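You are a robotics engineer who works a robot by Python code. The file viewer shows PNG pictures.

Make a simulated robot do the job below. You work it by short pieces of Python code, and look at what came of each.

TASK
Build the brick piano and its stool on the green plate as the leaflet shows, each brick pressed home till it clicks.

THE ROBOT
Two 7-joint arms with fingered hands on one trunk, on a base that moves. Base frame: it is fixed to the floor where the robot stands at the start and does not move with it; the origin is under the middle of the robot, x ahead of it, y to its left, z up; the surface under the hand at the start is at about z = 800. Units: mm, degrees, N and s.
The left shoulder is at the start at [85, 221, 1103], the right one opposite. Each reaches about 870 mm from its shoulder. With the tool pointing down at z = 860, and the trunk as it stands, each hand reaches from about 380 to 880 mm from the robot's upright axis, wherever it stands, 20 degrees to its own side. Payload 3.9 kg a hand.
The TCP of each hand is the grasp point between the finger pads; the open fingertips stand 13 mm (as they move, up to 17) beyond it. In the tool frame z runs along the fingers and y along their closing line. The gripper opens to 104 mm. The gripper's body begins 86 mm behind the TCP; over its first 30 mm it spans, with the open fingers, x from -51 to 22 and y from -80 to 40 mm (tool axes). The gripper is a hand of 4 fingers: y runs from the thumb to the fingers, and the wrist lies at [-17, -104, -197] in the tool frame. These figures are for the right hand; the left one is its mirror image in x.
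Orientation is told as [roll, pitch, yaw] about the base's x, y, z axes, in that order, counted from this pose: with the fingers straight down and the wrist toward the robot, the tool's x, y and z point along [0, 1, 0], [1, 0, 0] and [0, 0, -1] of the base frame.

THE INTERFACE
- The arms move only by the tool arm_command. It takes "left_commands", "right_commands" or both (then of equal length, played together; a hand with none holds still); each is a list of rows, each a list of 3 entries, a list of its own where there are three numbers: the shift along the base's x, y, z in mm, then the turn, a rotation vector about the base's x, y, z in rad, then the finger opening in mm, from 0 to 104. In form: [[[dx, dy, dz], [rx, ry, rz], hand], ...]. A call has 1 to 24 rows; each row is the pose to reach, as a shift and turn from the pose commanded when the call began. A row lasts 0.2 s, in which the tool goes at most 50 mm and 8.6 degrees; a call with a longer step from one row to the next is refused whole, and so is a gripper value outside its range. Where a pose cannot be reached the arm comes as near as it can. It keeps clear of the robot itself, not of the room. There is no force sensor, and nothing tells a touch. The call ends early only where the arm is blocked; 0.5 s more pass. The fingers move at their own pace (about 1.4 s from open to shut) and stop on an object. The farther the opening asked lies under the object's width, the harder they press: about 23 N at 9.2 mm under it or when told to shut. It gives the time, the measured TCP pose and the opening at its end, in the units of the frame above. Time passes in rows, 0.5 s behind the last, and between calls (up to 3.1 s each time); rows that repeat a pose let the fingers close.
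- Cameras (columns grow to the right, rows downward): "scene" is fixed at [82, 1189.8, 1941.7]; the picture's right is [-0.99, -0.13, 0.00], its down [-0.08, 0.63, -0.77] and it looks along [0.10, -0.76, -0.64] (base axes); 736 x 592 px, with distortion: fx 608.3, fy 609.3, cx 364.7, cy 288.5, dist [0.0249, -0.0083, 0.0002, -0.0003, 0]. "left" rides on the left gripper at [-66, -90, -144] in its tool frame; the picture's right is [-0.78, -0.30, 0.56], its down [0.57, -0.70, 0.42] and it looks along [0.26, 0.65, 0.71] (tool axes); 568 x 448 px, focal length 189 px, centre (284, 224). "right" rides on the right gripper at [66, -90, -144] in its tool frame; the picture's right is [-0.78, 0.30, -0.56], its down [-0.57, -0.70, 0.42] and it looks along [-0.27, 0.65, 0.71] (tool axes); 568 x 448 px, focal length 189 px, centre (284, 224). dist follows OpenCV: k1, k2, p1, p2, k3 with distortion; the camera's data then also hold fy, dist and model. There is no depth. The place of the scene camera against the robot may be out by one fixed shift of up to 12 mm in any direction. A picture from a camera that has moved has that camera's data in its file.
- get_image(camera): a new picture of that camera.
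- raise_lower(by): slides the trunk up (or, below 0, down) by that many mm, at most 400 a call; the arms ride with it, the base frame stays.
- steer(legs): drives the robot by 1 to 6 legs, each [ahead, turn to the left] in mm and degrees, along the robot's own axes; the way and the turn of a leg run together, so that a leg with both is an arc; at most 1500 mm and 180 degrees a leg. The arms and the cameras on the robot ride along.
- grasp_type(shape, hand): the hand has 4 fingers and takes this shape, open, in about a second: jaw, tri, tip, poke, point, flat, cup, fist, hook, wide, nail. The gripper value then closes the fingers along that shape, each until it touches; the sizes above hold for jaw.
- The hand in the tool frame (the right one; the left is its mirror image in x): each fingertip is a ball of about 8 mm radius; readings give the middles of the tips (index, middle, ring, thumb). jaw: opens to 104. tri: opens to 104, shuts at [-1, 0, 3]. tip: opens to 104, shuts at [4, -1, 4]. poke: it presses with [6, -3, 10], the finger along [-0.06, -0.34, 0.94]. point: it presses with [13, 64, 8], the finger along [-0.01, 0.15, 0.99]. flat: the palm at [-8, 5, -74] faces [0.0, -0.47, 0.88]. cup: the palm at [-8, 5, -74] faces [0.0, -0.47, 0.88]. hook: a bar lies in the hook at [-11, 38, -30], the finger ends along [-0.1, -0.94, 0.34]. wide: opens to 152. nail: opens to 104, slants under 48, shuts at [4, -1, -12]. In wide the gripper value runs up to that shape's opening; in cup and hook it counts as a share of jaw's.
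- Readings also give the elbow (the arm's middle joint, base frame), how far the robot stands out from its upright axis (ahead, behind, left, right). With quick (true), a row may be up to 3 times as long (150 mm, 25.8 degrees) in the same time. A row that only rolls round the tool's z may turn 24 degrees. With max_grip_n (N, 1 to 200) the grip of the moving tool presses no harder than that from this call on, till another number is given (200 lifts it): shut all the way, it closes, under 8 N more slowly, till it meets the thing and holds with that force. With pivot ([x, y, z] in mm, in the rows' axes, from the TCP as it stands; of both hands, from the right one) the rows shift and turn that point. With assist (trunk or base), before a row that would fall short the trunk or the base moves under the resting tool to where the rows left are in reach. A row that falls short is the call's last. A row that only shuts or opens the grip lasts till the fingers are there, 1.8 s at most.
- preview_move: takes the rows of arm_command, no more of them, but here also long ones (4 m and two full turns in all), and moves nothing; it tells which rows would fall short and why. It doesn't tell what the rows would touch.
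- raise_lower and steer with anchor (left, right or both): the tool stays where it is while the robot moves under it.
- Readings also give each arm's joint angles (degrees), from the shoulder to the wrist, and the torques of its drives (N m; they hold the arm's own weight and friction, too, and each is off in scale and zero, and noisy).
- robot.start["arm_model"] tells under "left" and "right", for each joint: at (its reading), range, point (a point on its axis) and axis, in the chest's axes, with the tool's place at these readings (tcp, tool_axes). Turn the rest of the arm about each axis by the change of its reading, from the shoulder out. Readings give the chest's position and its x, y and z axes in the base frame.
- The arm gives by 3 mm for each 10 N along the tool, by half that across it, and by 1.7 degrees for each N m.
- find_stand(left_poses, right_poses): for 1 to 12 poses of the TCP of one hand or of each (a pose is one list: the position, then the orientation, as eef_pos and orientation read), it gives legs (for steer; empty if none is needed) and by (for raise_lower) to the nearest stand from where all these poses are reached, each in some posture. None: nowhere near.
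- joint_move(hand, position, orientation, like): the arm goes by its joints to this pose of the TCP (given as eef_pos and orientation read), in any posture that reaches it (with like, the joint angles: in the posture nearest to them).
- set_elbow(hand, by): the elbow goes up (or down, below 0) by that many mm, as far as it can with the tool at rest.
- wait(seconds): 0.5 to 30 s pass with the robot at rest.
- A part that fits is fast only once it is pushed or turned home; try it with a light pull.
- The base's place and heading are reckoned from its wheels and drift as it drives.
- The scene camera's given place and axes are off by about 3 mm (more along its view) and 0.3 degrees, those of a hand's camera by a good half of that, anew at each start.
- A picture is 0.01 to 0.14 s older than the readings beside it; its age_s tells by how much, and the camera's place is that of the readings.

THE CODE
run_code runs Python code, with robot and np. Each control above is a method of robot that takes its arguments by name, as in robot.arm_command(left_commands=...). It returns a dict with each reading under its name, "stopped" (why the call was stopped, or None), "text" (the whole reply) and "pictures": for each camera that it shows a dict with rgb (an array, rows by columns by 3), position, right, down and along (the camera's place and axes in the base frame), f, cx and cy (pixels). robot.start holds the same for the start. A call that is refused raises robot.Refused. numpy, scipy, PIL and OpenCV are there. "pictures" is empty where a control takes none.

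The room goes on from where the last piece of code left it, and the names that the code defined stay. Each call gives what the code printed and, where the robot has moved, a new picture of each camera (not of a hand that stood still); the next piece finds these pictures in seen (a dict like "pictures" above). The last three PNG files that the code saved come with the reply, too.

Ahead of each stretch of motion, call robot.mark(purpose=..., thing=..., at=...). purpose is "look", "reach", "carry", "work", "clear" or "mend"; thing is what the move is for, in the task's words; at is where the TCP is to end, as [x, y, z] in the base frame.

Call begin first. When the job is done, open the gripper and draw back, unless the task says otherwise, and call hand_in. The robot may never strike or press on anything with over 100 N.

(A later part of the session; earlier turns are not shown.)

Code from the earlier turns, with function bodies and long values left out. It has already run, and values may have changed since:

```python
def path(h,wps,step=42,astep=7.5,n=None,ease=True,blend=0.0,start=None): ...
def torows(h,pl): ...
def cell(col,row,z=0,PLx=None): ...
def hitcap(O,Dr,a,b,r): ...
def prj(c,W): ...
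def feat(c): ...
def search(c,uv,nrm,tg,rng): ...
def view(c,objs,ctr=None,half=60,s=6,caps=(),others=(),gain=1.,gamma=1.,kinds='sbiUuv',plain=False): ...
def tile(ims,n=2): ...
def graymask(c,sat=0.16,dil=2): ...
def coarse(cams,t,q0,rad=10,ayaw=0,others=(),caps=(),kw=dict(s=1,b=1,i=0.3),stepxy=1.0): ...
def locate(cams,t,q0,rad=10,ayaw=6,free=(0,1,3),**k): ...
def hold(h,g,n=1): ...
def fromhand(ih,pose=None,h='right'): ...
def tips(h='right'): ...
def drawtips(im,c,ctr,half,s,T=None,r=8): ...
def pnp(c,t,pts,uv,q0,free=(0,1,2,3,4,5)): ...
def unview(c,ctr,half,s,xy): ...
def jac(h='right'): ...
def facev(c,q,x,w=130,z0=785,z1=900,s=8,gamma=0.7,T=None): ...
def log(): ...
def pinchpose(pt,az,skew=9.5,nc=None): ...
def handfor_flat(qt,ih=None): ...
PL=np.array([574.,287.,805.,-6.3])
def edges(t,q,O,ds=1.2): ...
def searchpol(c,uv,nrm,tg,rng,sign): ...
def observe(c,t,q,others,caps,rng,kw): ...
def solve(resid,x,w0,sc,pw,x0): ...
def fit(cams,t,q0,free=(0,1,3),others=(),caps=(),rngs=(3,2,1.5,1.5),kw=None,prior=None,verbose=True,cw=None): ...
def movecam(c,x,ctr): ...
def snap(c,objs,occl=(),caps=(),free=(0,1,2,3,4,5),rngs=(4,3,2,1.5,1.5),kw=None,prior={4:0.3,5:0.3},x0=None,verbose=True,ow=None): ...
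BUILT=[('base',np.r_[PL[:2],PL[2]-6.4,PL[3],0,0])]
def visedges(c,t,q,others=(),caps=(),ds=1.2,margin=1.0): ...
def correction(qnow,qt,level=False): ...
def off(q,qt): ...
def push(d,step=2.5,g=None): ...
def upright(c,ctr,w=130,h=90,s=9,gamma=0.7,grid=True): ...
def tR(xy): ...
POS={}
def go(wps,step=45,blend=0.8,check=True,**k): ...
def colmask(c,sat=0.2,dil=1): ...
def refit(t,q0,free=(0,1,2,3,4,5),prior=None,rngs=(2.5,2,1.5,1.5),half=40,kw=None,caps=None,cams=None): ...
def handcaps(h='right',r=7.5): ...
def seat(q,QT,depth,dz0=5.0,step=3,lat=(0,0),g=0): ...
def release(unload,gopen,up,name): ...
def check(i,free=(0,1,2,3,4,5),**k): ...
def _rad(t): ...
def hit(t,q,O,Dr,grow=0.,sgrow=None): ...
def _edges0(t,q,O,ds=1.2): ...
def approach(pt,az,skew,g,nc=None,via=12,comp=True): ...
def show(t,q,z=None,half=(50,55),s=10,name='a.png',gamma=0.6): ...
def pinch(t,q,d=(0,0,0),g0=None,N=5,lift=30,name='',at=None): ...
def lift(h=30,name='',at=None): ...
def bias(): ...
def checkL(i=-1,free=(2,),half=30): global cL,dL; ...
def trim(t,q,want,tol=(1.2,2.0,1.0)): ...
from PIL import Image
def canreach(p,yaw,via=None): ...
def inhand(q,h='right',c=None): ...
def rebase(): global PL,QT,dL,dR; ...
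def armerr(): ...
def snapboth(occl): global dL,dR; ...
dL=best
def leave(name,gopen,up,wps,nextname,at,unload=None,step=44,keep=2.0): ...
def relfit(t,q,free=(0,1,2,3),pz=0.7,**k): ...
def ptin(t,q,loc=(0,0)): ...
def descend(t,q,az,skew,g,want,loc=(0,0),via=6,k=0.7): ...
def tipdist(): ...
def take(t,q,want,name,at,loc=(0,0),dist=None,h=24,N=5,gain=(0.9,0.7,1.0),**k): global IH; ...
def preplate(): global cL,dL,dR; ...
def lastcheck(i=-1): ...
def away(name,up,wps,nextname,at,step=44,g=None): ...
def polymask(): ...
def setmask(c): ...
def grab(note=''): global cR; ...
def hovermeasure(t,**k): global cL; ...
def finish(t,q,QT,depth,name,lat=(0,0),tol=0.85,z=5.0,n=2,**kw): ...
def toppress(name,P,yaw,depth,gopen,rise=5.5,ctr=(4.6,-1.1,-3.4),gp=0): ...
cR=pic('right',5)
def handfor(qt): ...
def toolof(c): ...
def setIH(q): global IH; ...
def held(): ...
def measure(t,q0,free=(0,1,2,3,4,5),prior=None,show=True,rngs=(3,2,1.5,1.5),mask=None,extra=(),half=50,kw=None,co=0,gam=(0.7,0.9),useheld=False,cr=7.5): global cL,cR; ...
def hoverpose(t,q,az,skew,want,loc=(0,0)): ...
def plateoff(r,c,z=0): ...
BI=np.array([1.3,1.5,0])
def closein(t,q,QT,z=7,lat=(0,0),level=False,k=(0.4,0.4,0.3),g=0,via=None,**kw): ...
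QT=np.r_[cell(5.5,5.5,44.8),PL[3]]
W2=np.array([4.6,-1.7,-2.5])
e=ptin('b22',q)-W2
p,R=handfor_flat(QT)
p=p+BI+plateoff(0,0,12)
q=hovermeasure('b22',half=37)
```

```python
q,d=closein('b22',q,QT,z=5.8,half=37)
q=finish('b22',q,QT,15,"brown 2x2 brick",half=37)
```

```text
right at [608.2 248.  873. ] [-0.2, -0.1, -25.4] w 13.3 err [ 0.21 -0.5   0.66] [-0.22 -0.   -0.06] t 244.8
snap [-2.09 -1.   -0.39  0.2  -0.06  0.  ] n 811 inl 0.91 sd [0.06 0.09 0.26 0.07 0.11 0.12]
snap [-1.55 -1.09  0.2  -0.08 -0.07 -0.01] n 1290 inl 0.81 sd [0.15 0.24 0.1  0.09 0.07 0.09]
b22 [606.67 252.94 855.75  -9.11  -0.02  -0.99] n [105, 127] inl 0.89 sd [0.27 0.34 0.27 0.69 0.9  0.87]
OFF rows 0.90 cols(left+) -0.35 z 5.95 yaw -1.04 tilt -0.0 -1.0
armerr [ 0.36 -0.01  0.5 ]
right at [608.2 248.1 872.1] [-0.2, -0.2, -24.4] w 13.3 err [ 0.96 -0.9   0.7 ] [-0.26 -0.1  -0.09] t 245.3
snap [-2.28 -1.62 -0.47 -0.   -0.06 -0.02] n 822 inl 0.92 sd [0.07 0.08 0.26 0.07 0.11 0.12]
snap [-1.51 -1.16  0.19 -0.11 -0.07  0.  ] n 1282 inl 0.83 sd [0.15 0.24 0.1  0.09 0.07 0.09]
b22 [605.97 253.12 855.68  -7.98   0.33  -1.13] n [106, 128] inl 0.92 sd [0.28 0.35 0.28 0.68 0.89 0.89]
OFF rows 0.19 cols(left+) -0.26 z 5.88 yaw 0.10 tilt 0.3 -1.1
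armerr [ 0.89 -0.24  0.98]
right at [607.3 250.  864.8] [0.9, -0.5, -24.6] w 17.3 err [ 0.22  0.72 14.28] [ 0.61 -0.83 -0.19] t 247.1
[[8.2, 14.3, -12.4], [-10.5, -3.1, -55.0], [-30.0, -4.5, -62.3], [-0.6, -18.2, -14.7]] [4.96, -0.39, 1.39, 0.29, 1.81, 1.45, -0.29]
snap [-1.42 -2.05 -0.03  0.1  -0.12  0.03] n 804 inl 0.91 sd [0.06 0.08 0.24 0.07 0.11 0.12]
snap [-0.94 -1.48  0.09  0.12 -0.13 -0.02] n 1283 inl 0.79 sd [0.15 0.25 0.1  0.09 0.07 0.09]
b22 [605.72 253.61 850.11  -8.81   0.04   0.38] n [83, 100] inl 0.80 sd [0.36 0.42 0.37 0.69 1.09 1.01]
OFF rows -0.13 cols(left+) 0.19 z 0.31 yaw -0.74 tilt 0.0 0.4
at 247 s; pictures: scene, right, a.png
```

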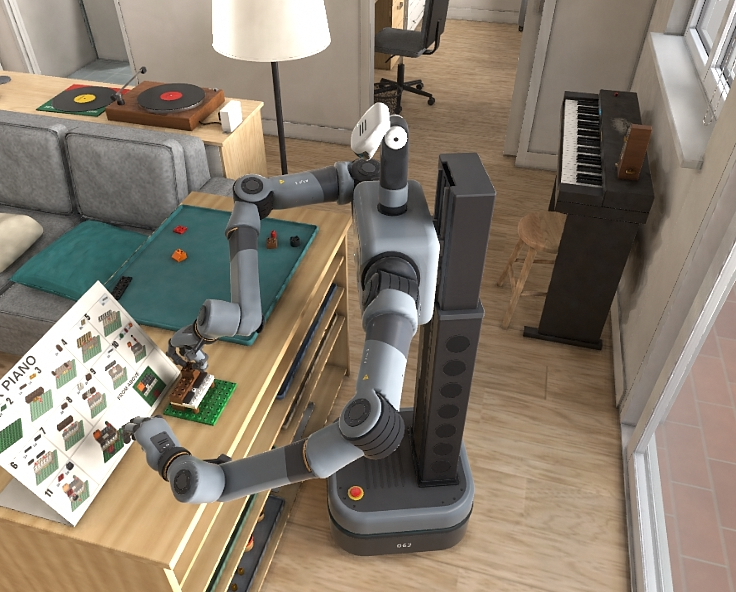

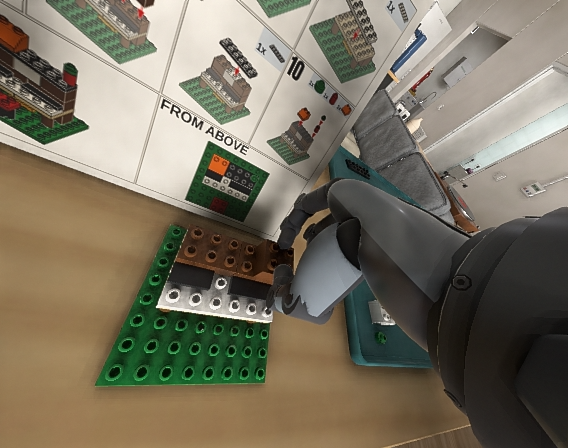

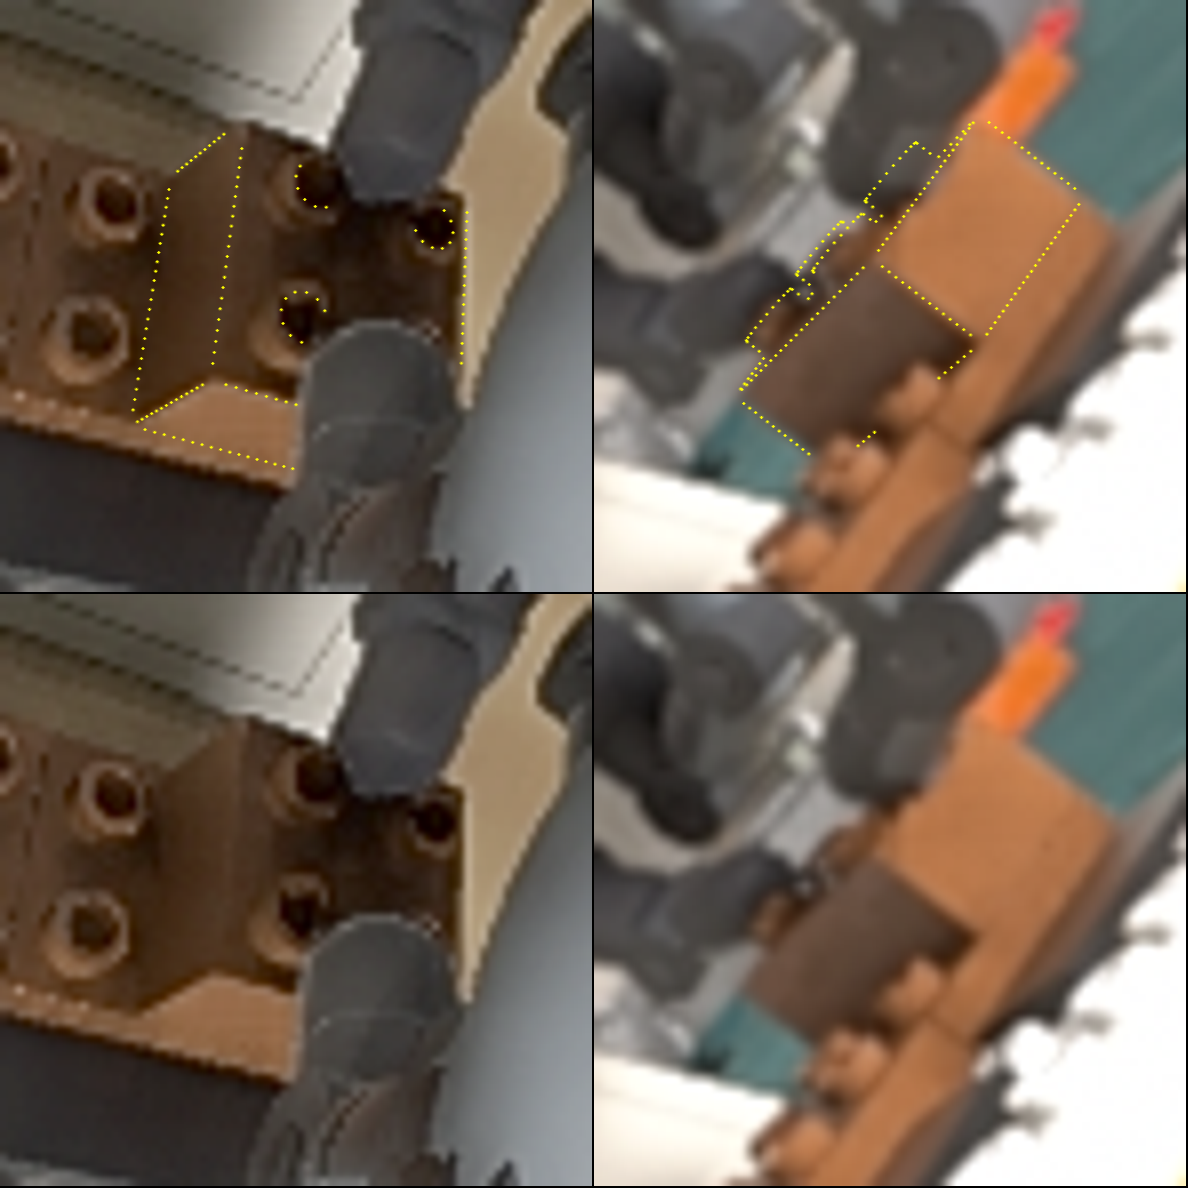

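```python
BUILT.append(('b22',np.r_[QT,0,0]))
q=POS['w22'].copy(); MASKMODE='poly'
p,R=hoverpose('b22',q,q[3],16,W2); print(p)
r=leave("brown 2x2 brick",24,14,[((603,215,892),-24,26),(p+[5,45,48],R,28),(p+[0,0,30],R,28),(p+[0,0,14],R,28)],"white 2x2 brick",p,keep=3)
grab(); q=locate([cR],'b22',q,9,8,caps=handcaps()); q=relfit('b22',q); print(ptin('b22',q),armerr()); show('b22',q,half=(45,45),s=9,gamma=1)
preplate(); lastcheck()
```

```text
[564.61  26.33 823.7 ]
right at [606.7 247.  881. ] [-0.1, -0.1, -24.2] w 25.2 err [-0.38 -2.28  1.2 ] [-0.13 -0.05  0.2 ] t 249.2
right at [562.9  25.1 838.8] [-0.1, 0.1, -22.5] w 27.5 err [-1.71 -1.23  1.1 ] [-0.05  0.13 -0.01] t 251.0
[[9.1, 21.6, -12.1], [-10.4, -3.9, -46.5], [-31.1, -6.7, -53.8], [-0.7, -21.2, -12.3]] [87.7, 52.9, -103.3, 137.3, 50.2, -93.8, 142.9]
b22 [565.94  30.41 807.    -6.92   0.     0.  ] n [174] inl 0.93 sd [0.21 0.21 1.03]
b22 [565.95  30.38 806.95  -6.93   0.     0.  ] n [175] inl 0.91 sd [0.27 0.32 0.45 1.03]
[ 5.49  1.   12.1 ] [-1.68 -0.92  0.83]
snap [-1.49 -0.35 -0.71  0.07 -0.07  0.01] n 1414 inl 0.80 sd [0.15 0.24 0.1  0.08 0.07 0.09]
PL [578.63 288.99 805.    -8.24]
b22 [605.71 252.73 849.83  -8.24  -0.47   0.67] n [156] inl 0.79 sd [0.31 0.84 0.78]
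OFF rows 0.00 cols(left+) 0.00 z 0.03 yaw 0.00 tilt -0.5 0.7
at 251 s; pictures: scene, right, a.png
```

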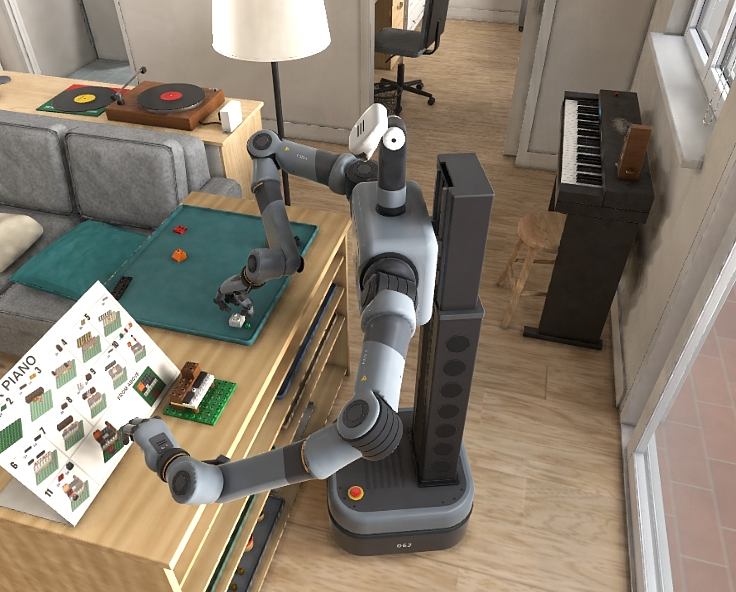

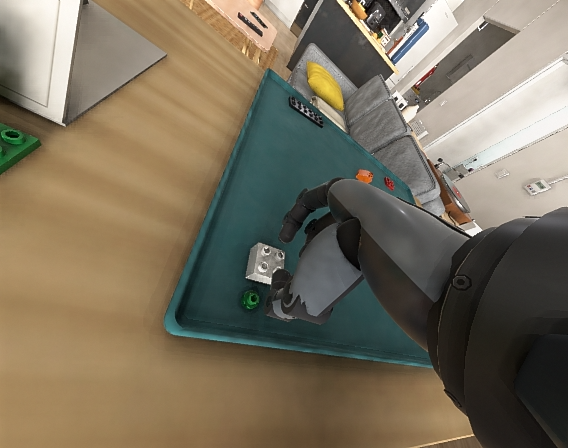

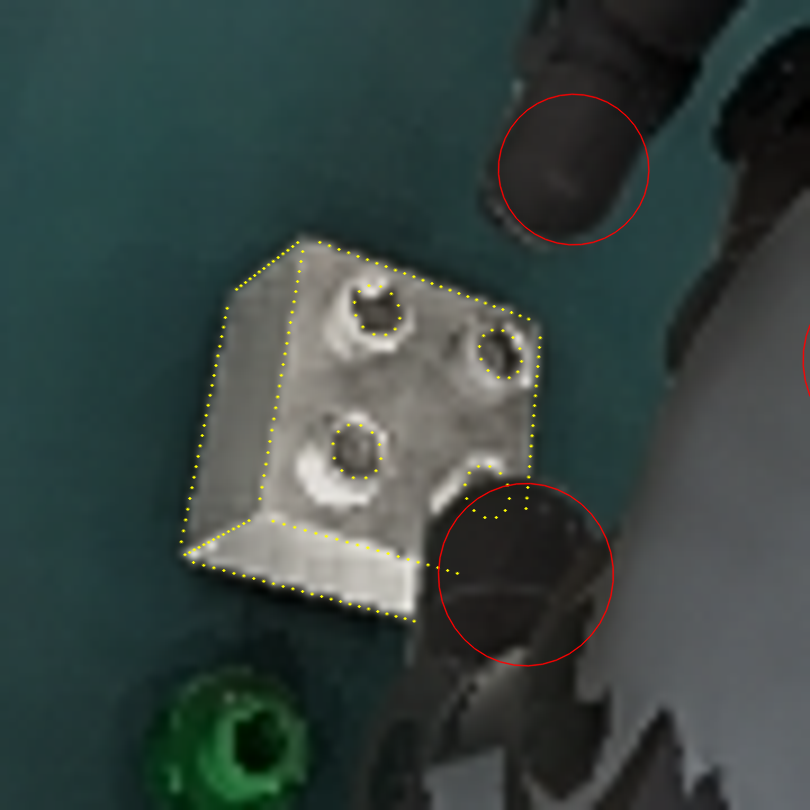

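```python
QT=np.r_[cell(3.5,5.5,44.8),PL[3]]
W2=np.array([4.6,-1.7,-2.2])
q=descend('b22',q,q[3],16.3,28,W2,via=7,k=0.5)
e=ptin('b22',q)-W2; assert np.abs(e).max()<3
q=take('b22',q,W2,"white 2x2 brick",QT[:3]+[0,0,18],dist=(31,37),gain=(0.8,0.6,0.7))
assert 31<tipdist()<37 and q[2]>825 and fit.info['inl']>0.7
p,R=handfor_flat(QT); p=p+BI+plateoff(0.5,4.5,13); print(p)
r=go([((572,60,885),-23,0),((598,190,915),-24,0),(p+[0,-10,29],R,0),(p+[0,0,19],R,0),(p,R,0)],step=38)
WK=dict(half=37,gam=(1.1,1.5))
q=hovermeasure('b22',**WK); setIH(q)
```

```text
right at [566.4  25.4 825.6] [-0.1, 0.1, -23.2] w 27.5 err [-0.11 -0.24  1.8 ] [-0.05  0.13  0.03] t 251.9
[[9.1, 21.6, -12.1], [-10.4, -3.9, -46.5], [-31.1, -6.7, -53.8], [-0.7, -21.2, -12.3]]
b22 [566.49  29.15 806.93  -6.73   0.     0.  ] n [152] inl 0.91 sd [0.28 0.34 0.45 1.08]
top point in hand [ 3.31 -0.98 -1.47] want [ 4.6 -1.7 -2.2] armerr [-0.27 -0.09  1.32]
trim [-0.01 -1.12 -0.51]
right at [565.8  24.5 824.5] [-0.1, 0.1, -23.2] w 16.4 err [-0.7  -0.03  1.2 ] [-0.05  0.13  0.03] t 253.4
[[7.8, 13.7, -12.3], [-11.7, -3.7, -50.6], [-30.1, -6.9, -59.1], [0.1, -19.3, -13.1]] [12.67, 3.06, 7.07, 0.89, -1.1, -0.6, -0.06]
tip distance 33.9
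b22 [567.39  30.95 806.86  -8.59  -0.03  -0.19] n [142] inl 0.92 sd [0.37 0.4  0.45 1.12 0.59 0.62]
top point in hand [ 4.77 -1.45 -1.71]
right at [567.5  24.1 849. ] [0.0, 0.1, -23.2] w 15.9 err [ 1.   -0.43  1.7 ] [0.04 0.09 0.03] t 254.5
[[7.8, 13.7, -12.3], [-11.1, -2.1, -55.6], [-29.6, -5.5, -62.7], [0.1, -19.3, -13.1]]
tip distance 33.9
b22 [568.33  28.96 831.47  -7.59  -0.44  -3.14] n [139] inl 0.80 sd [0.55 0.58 0.62 1.21 1.36 1.47]
top point in hand [ 4.4  -1.42 -1.39]
[611.22 285.99 880.58]
right at [608.5 283.3 880.1] [0.2, -0.1, -23.8] w 15.9 err [-2.72 -2.69 -0.48] [ 0.14 -0.17  0.05] t 257.0
[[7.8, 13.7, -12.3], [-11.1, -2.1, -55.6], [-29.6, -5.5, -62.7], [0.1, -19.3, -13.1]] [97.4, 5.4, -91.5, 78.7, 68.2, -94.5, 129.7]
snap [-1.97 -2.45  0.04 -0.1  -0.05 -0.01] n 730 inl 0.89 sd [0.08 0.14 0.33 0.09 0.11 0.12]
snap [-1.37 -1.09 -0.8  -0.1  -0.09  0.02] n 1360 inl 0.81 sd [0.15 0.24 0.1  0.08 0.07 0.09]
snap [-1.97 -2.45  0.03 -0.1  -0.05 -0.01] n 728 inl 0.89 sd [0.08 0.14 0.33 0.09 0.11 0.12]
snap [-1.37 -1.12 -0.81 -0.1  -0.1   0.02] n 1359 inl 0.80 sd [0.15 0.24 0.1  0.08 0.07 0.09]
b22 [608.65 287.57 862.66  -9.9    1.27  -2.56] n [143, 123] inl 0.74 sd [0.28 0.3  0.31 0.75 0.85 0.97]
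OFF rows -2.08 cols(left+) 2.91 z 12.86 yaw -1.65 tilt 1.3 -2.6
armerr [-2.04 -1.83 -0.56]
at 257 s; pictures: scene, right, a.png
```

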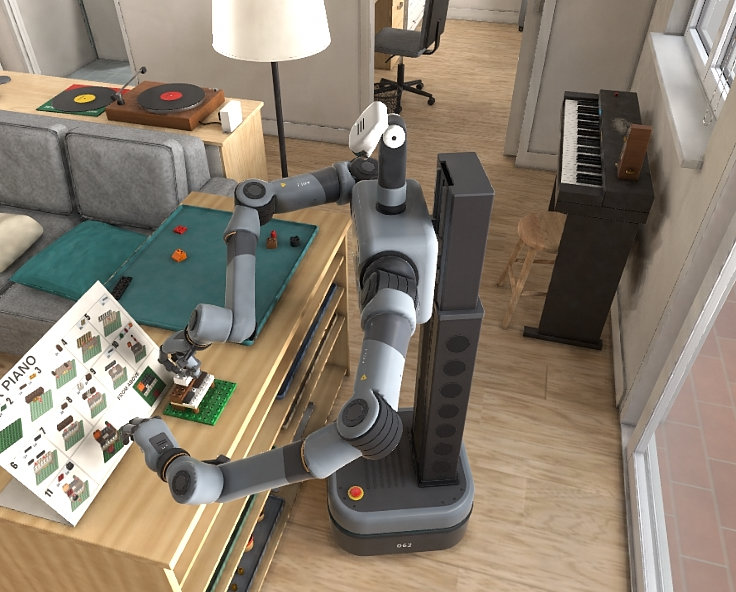

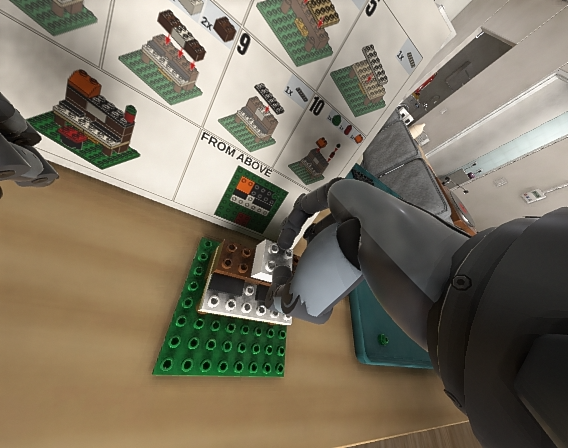

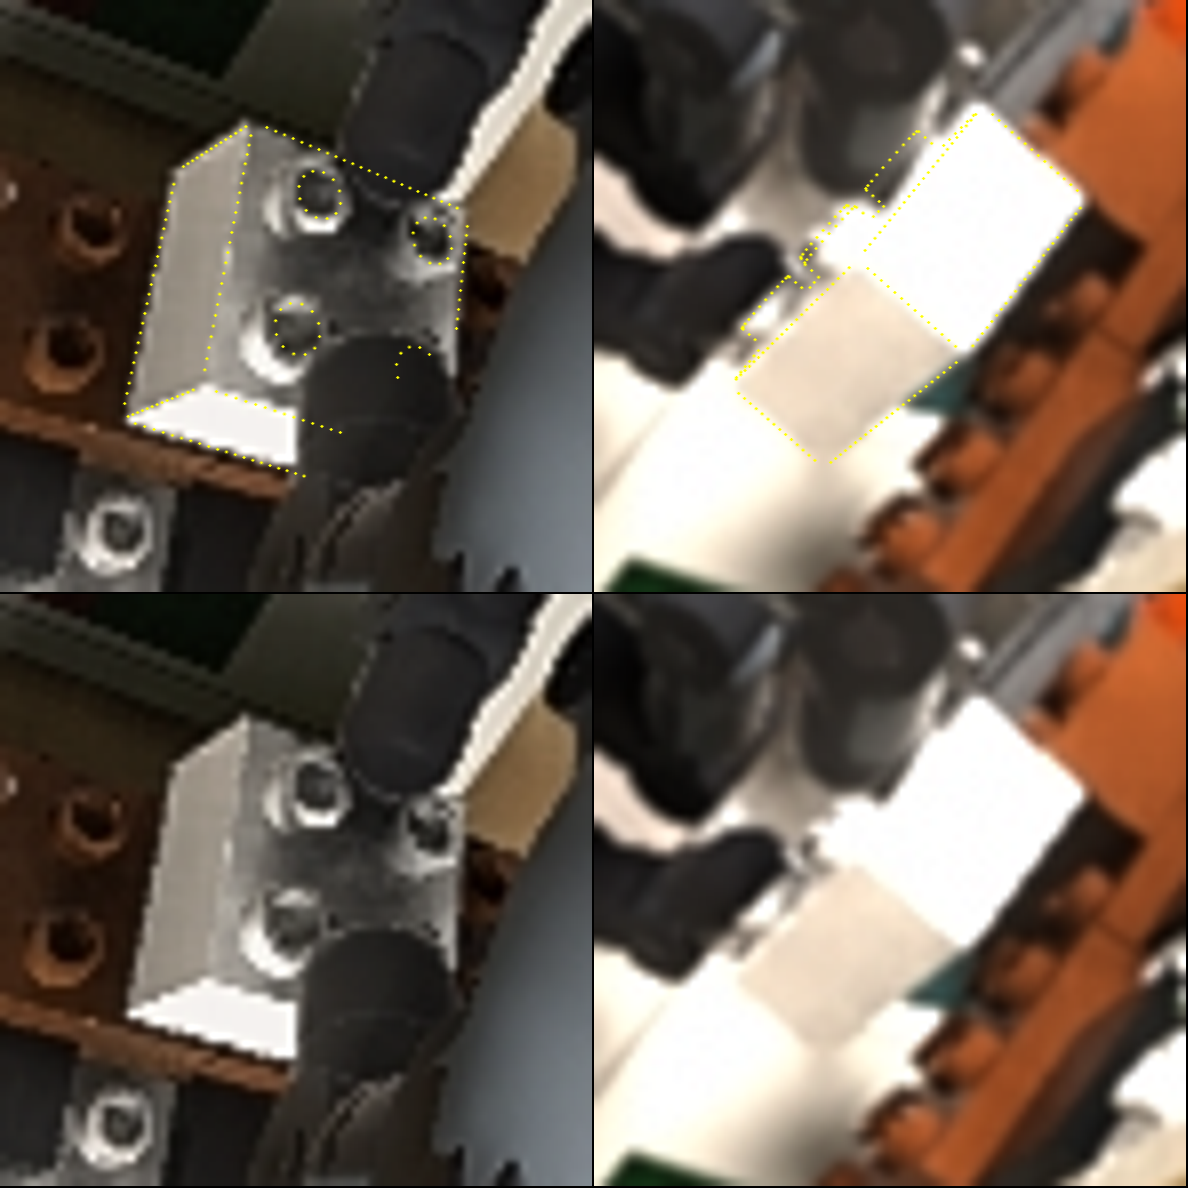

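```python
q[4]*=0.5; q[5]*=0.8
q,d=closein('b22',q,QT,z=6.0,lat=(0,0.9),level=True,k=(0.6,0.6,0.3),**WK)
q=finish('b22',q,QT,15,"white 2x2 brick",lat=(0,0.25),**WK)
```

```text
right at [612.  282.2 874.5] [-0.9, 1.6, -22.4] w 14.6 err [-0.53 -0.51  0.94] [ 0.1  -0.3  -0.18] t 257.9
snap [-0.95 -2.05 -0.05 -0.01 -0.04  0.01] n 741 inl 0.89 sd [0.08 0.14 0.32 0.09 0.11 0.12]
snap [-1.46 -1.   -0.84 -0.05 -0.06  0.03] n 1339 inl 0.79 sd [0.15 0.24 0.1  0.08 0.07 0.09]
b22 [608.62 285.25 856.17  -7.73   1.95   4.07] n [134, 130] inl 0.79 sd [0.29 0.29 0.3  0.72 0.81 0.94]
OFF rows -1.79 cols(left+) 0.60 z 6.37 yaw 0.51 tilt 1.9 4.1
armerr [-1.14 -0.51  0.74]
right at [613.4 281.1 872.1] [-0.9, 1.6, -22.4] w 14.6 err [-0.82 -0.97 -0.09] [ 0.1  -0.3   0.34] t 258.4
snap [-1.3  -1.71 -0.29 -0.22 -0.01 -0.02] n 727 inl 0.91 sd [0.07 0.13 0.31 0.08 0.11 0.12]
snap [-1.43 -1.11 -0.82 -0.06 -0.07  0.01] n 1342 inl 0.81 sd [0.15 0.23 0.1  0.08 0.07 0.09]
b22 [611.18 284.85 854.81  -7.82   1.84   4.05] n [136, 119] inl 0.83 sd [0.27 0.29 0.28 0.68 0.8  0.87]
OFF rows 0.81 cols(left+) 0.58 z 5.01 yaw 0.43 tilt 1.8 4.1
armerr [-0.73 -0.67  0.26]
right at [612.5 281.7 872.6] [-1.1, 1.7, -22.9] w 13.8 err [-0.85 -0.15  0.42] [-0.05 -0.13  0.27] t 259.0
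snap [-2.03 -1.82  0.61 -0.05 -0.01 -0.  ] n 727 inl 0.91 sd [0.07 0.13 0.32 0.09 0.11 0.12]
snap [-1.43 -1.14 -0.79 -0.07 -0.09  0.02] n 1357 inl 0.80 sd [0.15 0.24 0.1  0.09 0.07 0.09]
b22 [610.36 284.95 854.7   -7.59   1.85   3.6 ] n [134, 120] inl 0.86 sd [0.27 0.28 0.29 0.7  0.8  0.88]
OFF rows -0.02 cols(left+) 0.55 z 4.90 yaw 0.65 tilt 1.8 3.6
armerr [-0.53 -0.06  0.21]
right at [612.9 280.3 865. ] [-0.1, 1.2, -24.0] w 17.8 err [-0.39 -1.22 12.72] [ 0.66 -0.99 -0.21] t 260.7
[[7.5, 13.4, -13.2], [-11.2, -3.7, -55.2], [-30.1, -4.6, -61.4], [0.2, -18.3, -13.6]] [6.26, 1.2, 1.92, -0.25, 1.34, 1.31, -0.23]
snap [-1.73 -1.82  0.31 -0.23 -0.05 -0.01] n 718 inl 0.90 sd [0.07 0.13 0.3  0.08 0.11 0.12]
snap [-0.51 -1.52 -1.13 -0.24 -0.05  0.  ] n 1322 inl 0.79 sd [0.15 0.23 0.1  0.09 0.07 0.09]
b22 [610.5  284.19 849.5   -9.15   0.19   0.58] n [132, 106] inl 0.85 sd [0.28 0.32 0.34 0.7  0.83 0.97]
OFF rows 0.22 cols(left+) -0.18 z -0.30 yaw -0.91 tilt 0.2 0.6
at 261 s; pictures: scene, right, a.png
```

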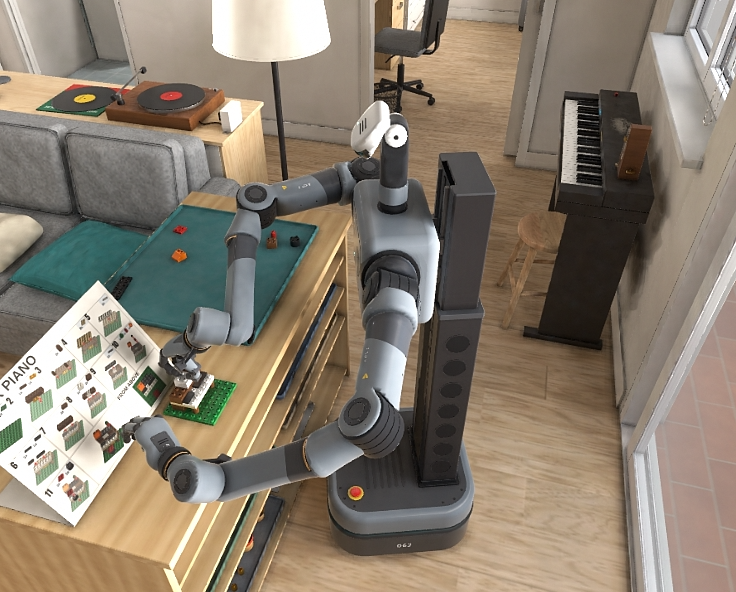

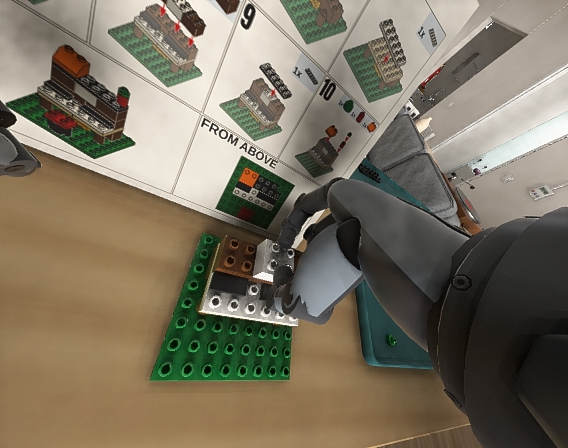

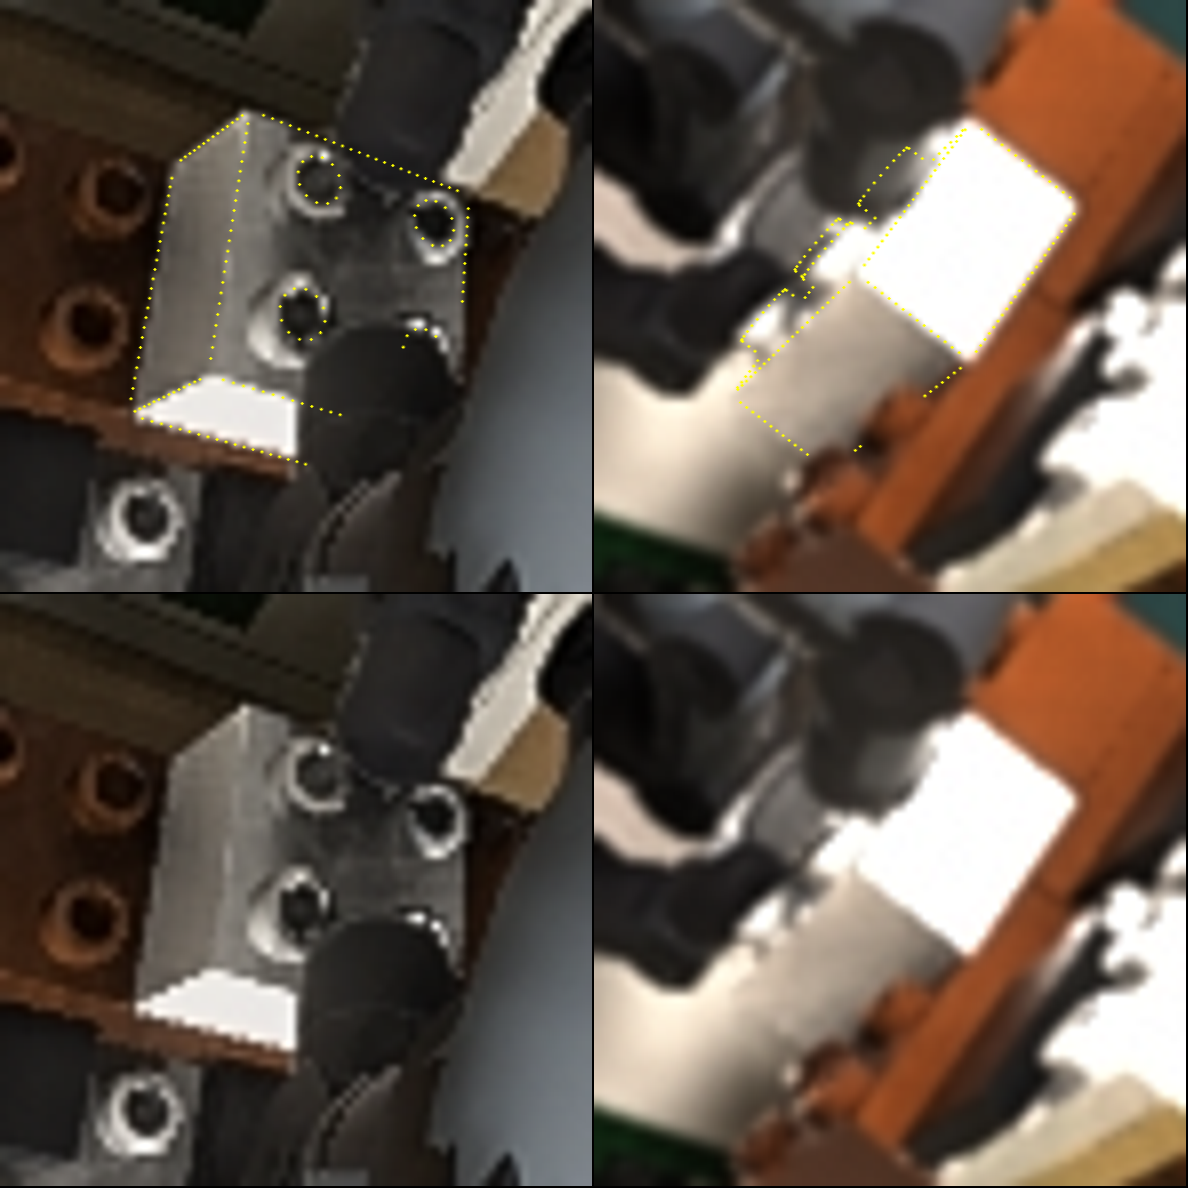

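```python
BUILT.append(('b22',np.r_[QT,0,0]))
q=POS['b22b'].copy(); MASKMODE='gray'
p,R=hoverpose('b22',q,q[3],16,W2); print(p)
r=leave("white 2x2 brick",24,15,[((606,245,895),-22,26),((590,100,892),-15,28),(p+[3,45,48],R,28),(p+[0,0,30],R,28),(p+[0,0,14],R,28)],"last brown 2x2 brick",p,keep=3)
grab(); q=locate([cR],'b22',q,9,8,caps=handcaps()); q=relfit('b22',q); print(ptin('b22',q),armerr()); show('b22',q,half=(45,45),s=9,gamma=0.6)
preplate(); lastcheck()
```

```text
[ 557.21 -332.14  824.  ]
right at [613.1 280.  882.1] [-1.0, 1.6, -23.8] w 24.8 err [-0.19 -1.52  1.1 ] [ 0.   -0.26  0.01] t 262.8
NOT RUN right hand would fall short: row 12, 13, 14, 15, 16 (row 12: the arm would meet the robot's body; short by 45.0 mm and 1.0 degrees; another posture of the arm reaches the last pose; with assist the robot looks for a place from which the rows are in reach)
right fingertips at the last pose, as now bent (base frame): [[576.0, -324.0, 851.0], [553.0, -343.0, 887.0], [548.0, -362.0, 895.0], [536.0, -331.0, 852.0]]
b22 [ 548.87 -331.41  807.     16.93    0.      0.  ] n [0] inl 0.99 sd [11.72 19.35 19.74]
b22 [ 548.91 -331.39  807.     16.93    0.      0.  ] n [0] inl 0.99 sd [11.71 19.35  0.47 19.74]
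[-586.31  189.67   61.18] [ 0.13 -0.57  1.26]
snap [-1.74 -0.95 -0.23 -0.49 -0.05  0.02] n 1517 inl 0.81 sd [0.14 0.22 0.09 0.08 0.07 0.08]
PL [578.86 288.83 805.    -7.85]
b22 [610.56 284.46 849.71  -7.85  -0.22  -0.49] n [158] inl 0.67 sd [0.26 0.76 0.8 ]
OFF rows 0.00 cols(left+) 0.00 z -0.09 yaw 0.00 tilt -0.2 -0.5
at 263 s; pictures: scene, right, a.png
```

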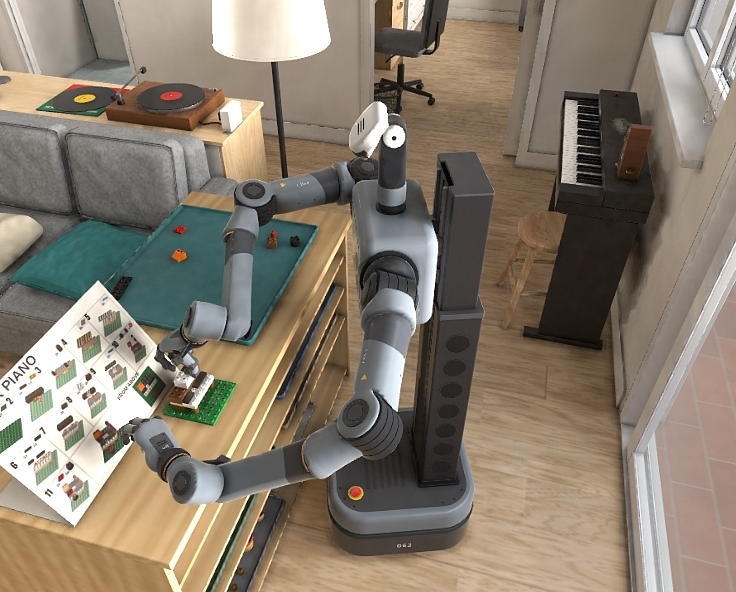

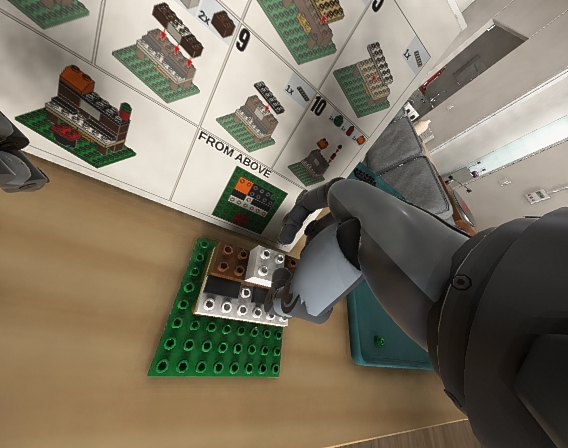

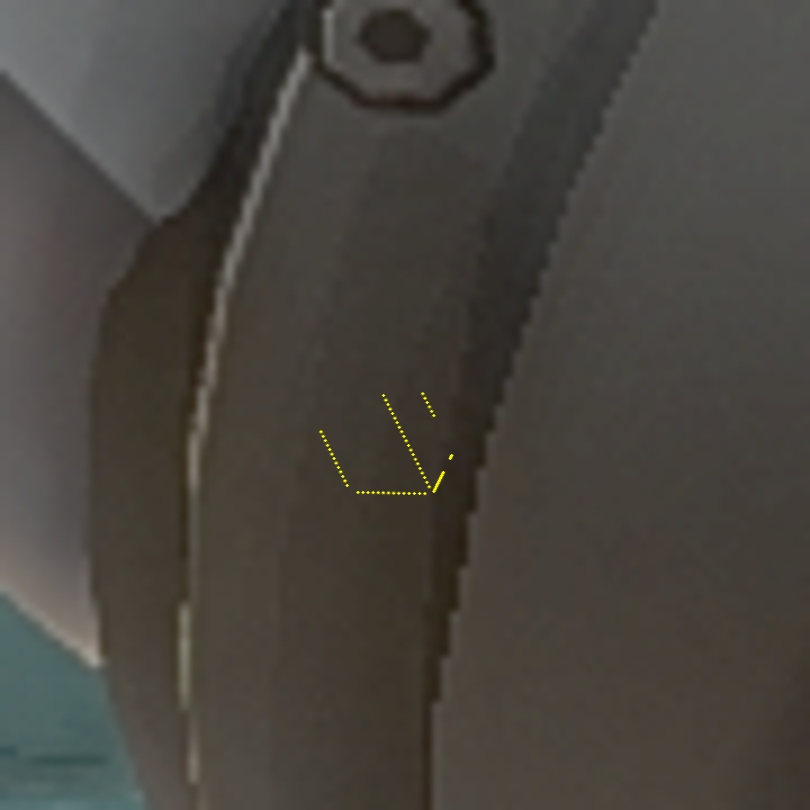

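```python
def pv(wps,step=100,astep=20):
    pl=path('right',wps,step=step,astep=astep,ease=False); pp=pl if len(pl)<=24 else [pl[int(round(i))] for i in np.linspace(0,len(pl)-1,24)]
    return robot.preview_move(right_commands=torows('right',pp))['text'].split('\n')[0][:260]
q=POS['b22b'].copy()
for az in (13,103):
  for via in ([((590,100,892),-15,28)],[((620,100,892),0,28),((660,-200,890),az-16,28)],[((600,100,892),20,28)]):
    p,R=hoverpose('b22',q,az,16,W2)
    wps=via+[(p+[3,45,48],R,28),(p,R,28)]
    print(az,len(via),pv(wps)); print('   back:',pv(wps+[(p+[0,30,60],R,28)]+via[::-1]+[((615,315,880),-24,28)]))
```

```text
13 1 right hand would fall short: row 6, 7 (row 6: the arm would meet the robot's body; short by 91.0 mm and 2.0 degrees; another posture of the arm reaches the last pose; with assist the robot looks for a place from which the rows are in reach)
   back: right hand would fall short: row 5, 6, 7, 8, 9, 12, 13, 14 (row 5: the arm would meet the robot's body; short by 16.0 mm and 0.0 degrees; another posture of the arm reaches the last pose; with assist the robot looks for a place from which the rows are in reach
13 2 every row is in reach
   back: right hand would fall short: row 12, 13, 14, 15 (row 12: joint 1, 2 at its end (1 is at the shoulder); short by 57.0 mm and 0.0 degrees; another posture of the arm reaches the last pose; with assist the robot looks for a place from which the rows are in reach)
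13 1 right hand would fall short: row 5, 6, 7 (row 5: the arm would meet the robot's body; short by 6.0 mm and 0.0 degrees; another posture of the arm reaches the last pose; with assist the robot looks for a place from which the rows are in reach)
   back: right hand would fall short: row 5, 6, 7, 8, 9 (row 5: the arm would meet the robot's body; short by 12.0 mm and 1.0 degrees; another posture of the arm reaches the last pose; with assist the robot looks for a place from which the rows are in reach)
103 1 every row is in reach
   back: right hand would fall short: row 14, 15, 16 (row 14: the arm would meet the robot's body; short by 14.0 mm and 3.0 degrees; another posture of the arm reaches the last pose; with assist the robot looks for a place from which the rows are in reach)
103 2 every row is in reach
   back: every row is in reach
103 1 every row is in reach
   back: every row is in reach
at 263 s; pictures: scene
```

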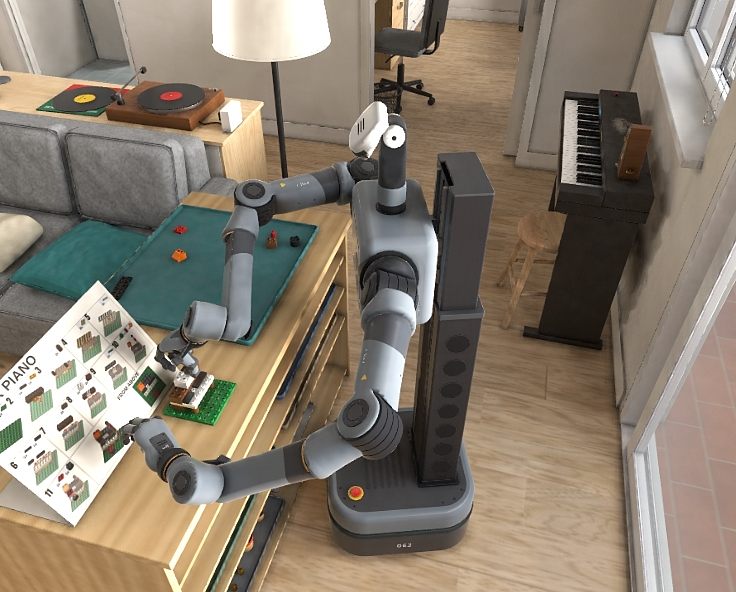

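```python
p,R=hoverpose('b22',q,13,16,W2)
there=[((620,100,892),0,28),((660,-200,890),-3,28),(p+[12,25,48],R,28),(p,R,28)]
print(pv(there))
for via in ([((660,-230,895),-3),((660,0,905),-10),((615,170,915),-20)],
            [((700,-230,895),0),((700,-20,905),0),((615,170,915),-15)],
            [((660,-230,895),25),((660,0,905),25),((615,170,915),0)],
            [((640,-230,895),40),((630,0,905),30),((610,170,915),0)],
            [((720,-250,895),20),((720,-30,905),10),((615,170,915),-10)]):
    wps=there+[(p+[0,0,50],R,28)]+[(a,b,28) for a,b in via]+[((615,315,905),-24,28),((615,315,865),-24,28)]
    print(via,pv(wps,step=140))
```

```text
every row is in reach
[((660, -230, 895), -3), ((660, 0, 905), -10), ((615, 170, 915), -20)] every row is in reach
[((700, -230, 895), 0), ((700, -20, 905), 0), ((615, 170, 915), -15)] every row is in reach
[((660, -230, 895), 25), ((660, 0, 905), 25), ((615, 170, 915), 0)] every row is in reach
[((640, -230, 895), 40), ((630, 0, 905), 30), ((610, 170, 915), 0)] every row is in reach
[((720, -250, 895), 20), ((720, -30, 905), 10), ((615, 170, 915), -10)] every row is in reach
at 263 s; pictures: scene
```

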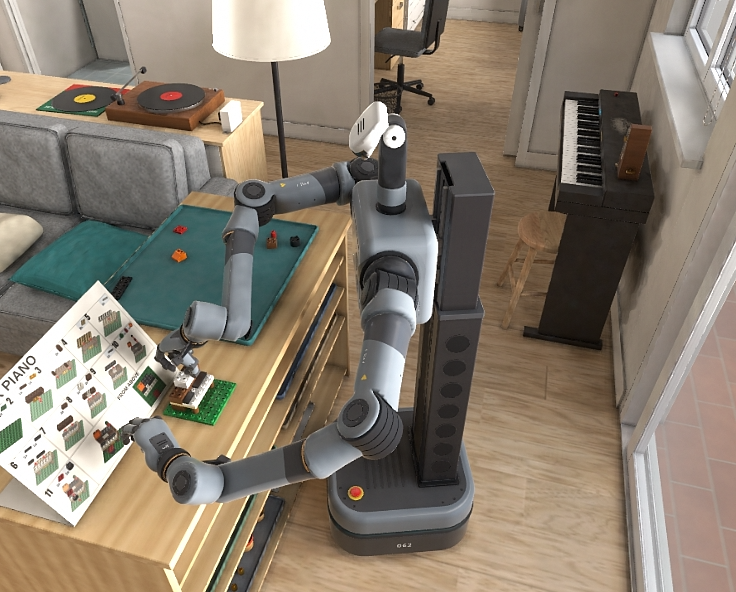

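```python
robot.mark(purpose="reach",thing="last brown 2x2 brick",at=p.round().tolist())
r=go([((608,240,895),-20,26),((625,100,892),-5,28),((660,-200,888),-3,28),(p+[14,22,46],R,28),(p+[0,0,30],R,28),(p+[0,0,14],R,28)],step=44)
assert r is not None
grab(); q=locate([cR],'b22',POS['b22b'].copy(),9,8,caps=handcaps()); q=relfit('b22',q); print(ptin('b22',q),armerr()); show('b22',q,half=(70,70),s=6,gamma=0.6)
for nm,t in (('red1','r11'),('k22','r22')):
    print(nm,prj(cR,POS[nm][:3]+[0,0,10]))
```

```text
right at [ 558.3 -333.9  838.5] [0.0, -0.1, -3.2] w 26.8 err [ 1.09 -1.77  0.5 ] [-0.01 -0.1  -0.2 ] t 267.6
[[9.0, 19.3, -12.8], [-11.0, -3.0, -46.4], [-29.2, -6.9, -53.9], [0.4, -21.9, -12.7]] [30.6, 133.7, -86.3, 139.1, -7.0, -17.8, 120.2]
b22 [ 558.01 -329.78  807.     13.24    0.      0.  ] n [158] inl 0.89 sd [0.25 0.22 1.18]
b22 [ 558.06 -329.8   806.91   13.21    0.      0.  ] n [158] inl 0.88 sd [0.36 0.28 0.45 1.17]
[ 5.26  0.41 12.35] [ 0.61 -2.33  0.48]
red1 [299.59 280.86]
k22 [250.82 344.62]
at 268 s; pictures: scene, right, a.png
```

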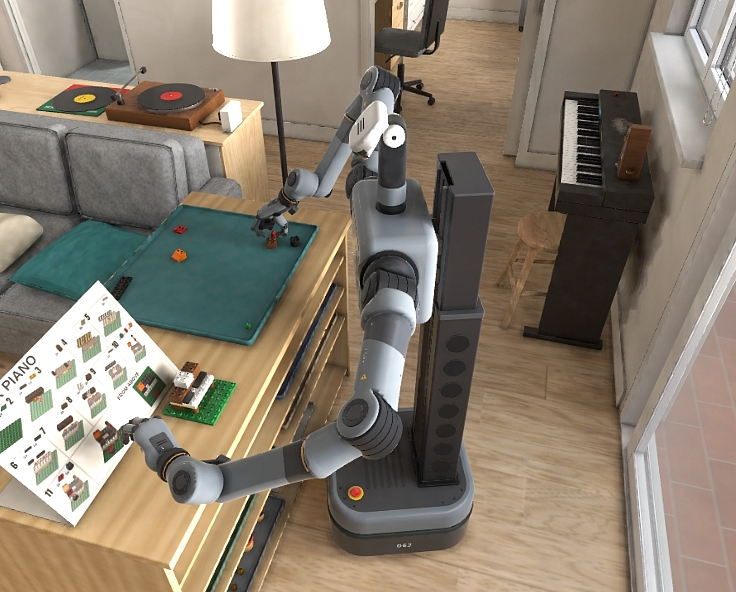

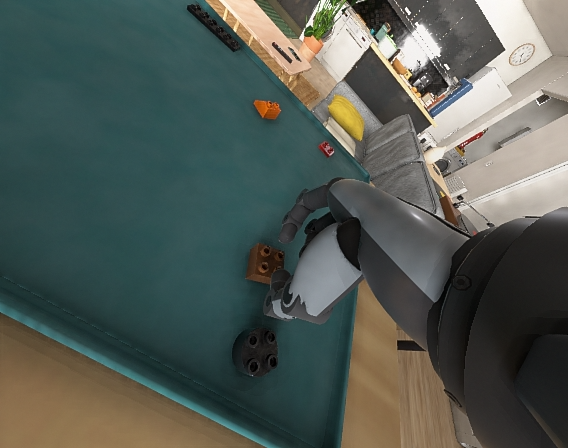

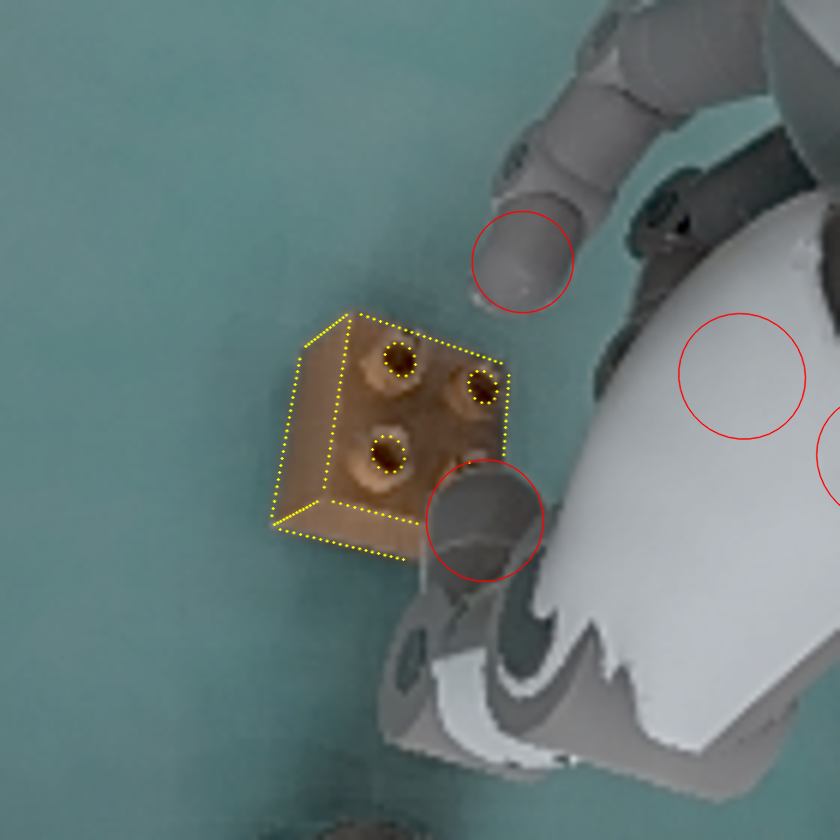

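```python
m=cR['mask']; cR['mask']=polymask(); POS['k22']=locate([cR],'r22',POS['k22'].copy(),8,8); cR['mask']=m
QT=np.r_[cell(1.5,5.5,44.8),PL[3]]
q=descend('b22',q,q[3],16.3,28,W2,via=7,k=0.5)
e=ptin('b22',q)-W2; assert np.abs(e).max()<3
q=take('b22',q,W2,"last brown 2x2 brick",QT[:3]+[0,0,18],dist=(31,37),gain=(0.8,0.6,0.7),h=30)
assert 31<tipdist()<37 and q[2]>825 and fit.info['inl']>0.7
p,R=handfor_flat(QT); p=p+BI+plateoff(1,4.5,13); print(p)
r=go([((585,-305,885),-3,0),((660,-220,897),-3,0),((660,0,908),-10,0),((615,170,916),-20,0),(p+[0,-10,30],R,0),(p+[0,0,19],R,0),(p,R,0)],step=42)
assert r is not None
q=hovermeasure('b22',half=37); setIH(q)
```

```text
r22 [ 487.16 -346.12  807.      6.48    0.      0.  ] n [110] inl 0.70 sd [0.2  0.26 1.65]
right at [ 558.6 -334.5  825.2] [0.0, -0.2, -3.2] w 26.8 err [-1.09 -1.74  1.51] [-0.01 -0.2  -0.11] t 268.7
[[9.0, 19.3, -12.8], [-11.0, -3.0, -46.4], [-29.2, -6.9, -53.9], [0.4, -21.9, -12.7]]
b22 [ 557.17 -329.    806.94   13.29    0.      0.  ] n [136] inl 0.94 sd [0.36 0.28 0.45 1.15]
top point in hand [ 4.23 -2.05 -1.94] want [ 4.6 -1.7 -2.2] armerr [-0.9  -1.16  1.01]
trim [0. 0. 0.]
right at [ 558.4 -334.3  824.5] [0.0, -0.1, -3.2] w 14.6 err [-1.29 -1.54  0.81] [-0.01 -0.1  -0.11] t 270.0
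[[8.4, 13.3, -11.1], [-10.9, -3.8, -50.0], [-30.5, -7.4, -59.1], [-0.1, -19.3, -13.0]] [3.8, 8.64, 4.88, -0.91, -0.14, -0.46, -0.02]
tip distance 33.7
b22 [ 556.56 -329.04  806.87   12.89   -0.09   -0.08] n [130] inl 0.87 sd [0.45 0.34 0.45 1.31 0.6  0.61]
top point in hand [ 4.68 -2.37 -3.01]
right at [ 559.7 -334.8  854.8] [0.0, -0.1, -3.2] w 13.5 err [ 0.01 -2.04  1.11] [-0.01 -0.1  -0.11] t 271.7
[[8.4, 13.3, -11.1], [-11.4, -2.6, -55.3], [-29.7, -6.2, -62.4], [0.5, -17.9, -12.8]]
tip distance 32.2
b22 [ 556.34 -329.9   838.43   14.03   -1.66   -0.24] n [132] inl 0.78 sd [0.72 0.51 0.64 1.41 1.32 1.56]
top point in hand [ 4.51 -2.56 -4.07]
[618.26 317.36 877.92]
right at [619.2 319.9 878.4] [0.0, -0.1, -24.8] w 13.2 err [0.94 2.54 0.48] [-0.04 -0.09  0.28] t 276.6
[[8.1, 11.7, -12.1], [-11.4, -2.6, -55.3], [-29.6, -4.7, -62.6], [0.5, -17.9, -12.8]] [91.6, -5.0, -84.1, 61.8, 58.9, -97.9, 121.6]
snap [-1.87 -2.2  -0.77 -0.14  0.    0.01] n 519 inl 0.87 sd [0.1  0.24 0.43 0.11 0.12 0.13]
snap [-1.95 -1.07  0.47 -0.09 -0.09 -0.01] n 1468 inl 0.80 sd [0.14 0.22 0.09 0.08 0.07 0.09]
snap [-1.87 -2.21 -0.78 -0.14  0.    0.01] n 517 inl 0.87 sd [0.1  0.24 0.43 0.11 0.12 0.13]
snap [-1.93 -1.15  0.45 -0.11 -0.11 -0.02] n 1471 inl 0.82 sd [0.14 0.22 0.09 0.08 0.07 0.09]
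b22 [618.43 322.05 860.38  -8.04   1.87  -1.58] n [97, 129] inl 0.80 sd [0.3  0.35 0.3  0.71 0.85 0.93]
OFF rows 2.66 cols(left+) 6.32 z 10.58 yaw -0.19 tilt 1.9 -1.6
armerr [1.16 2.14 0.5 ]
at 277 s; pictures: scene, right, a.png
```

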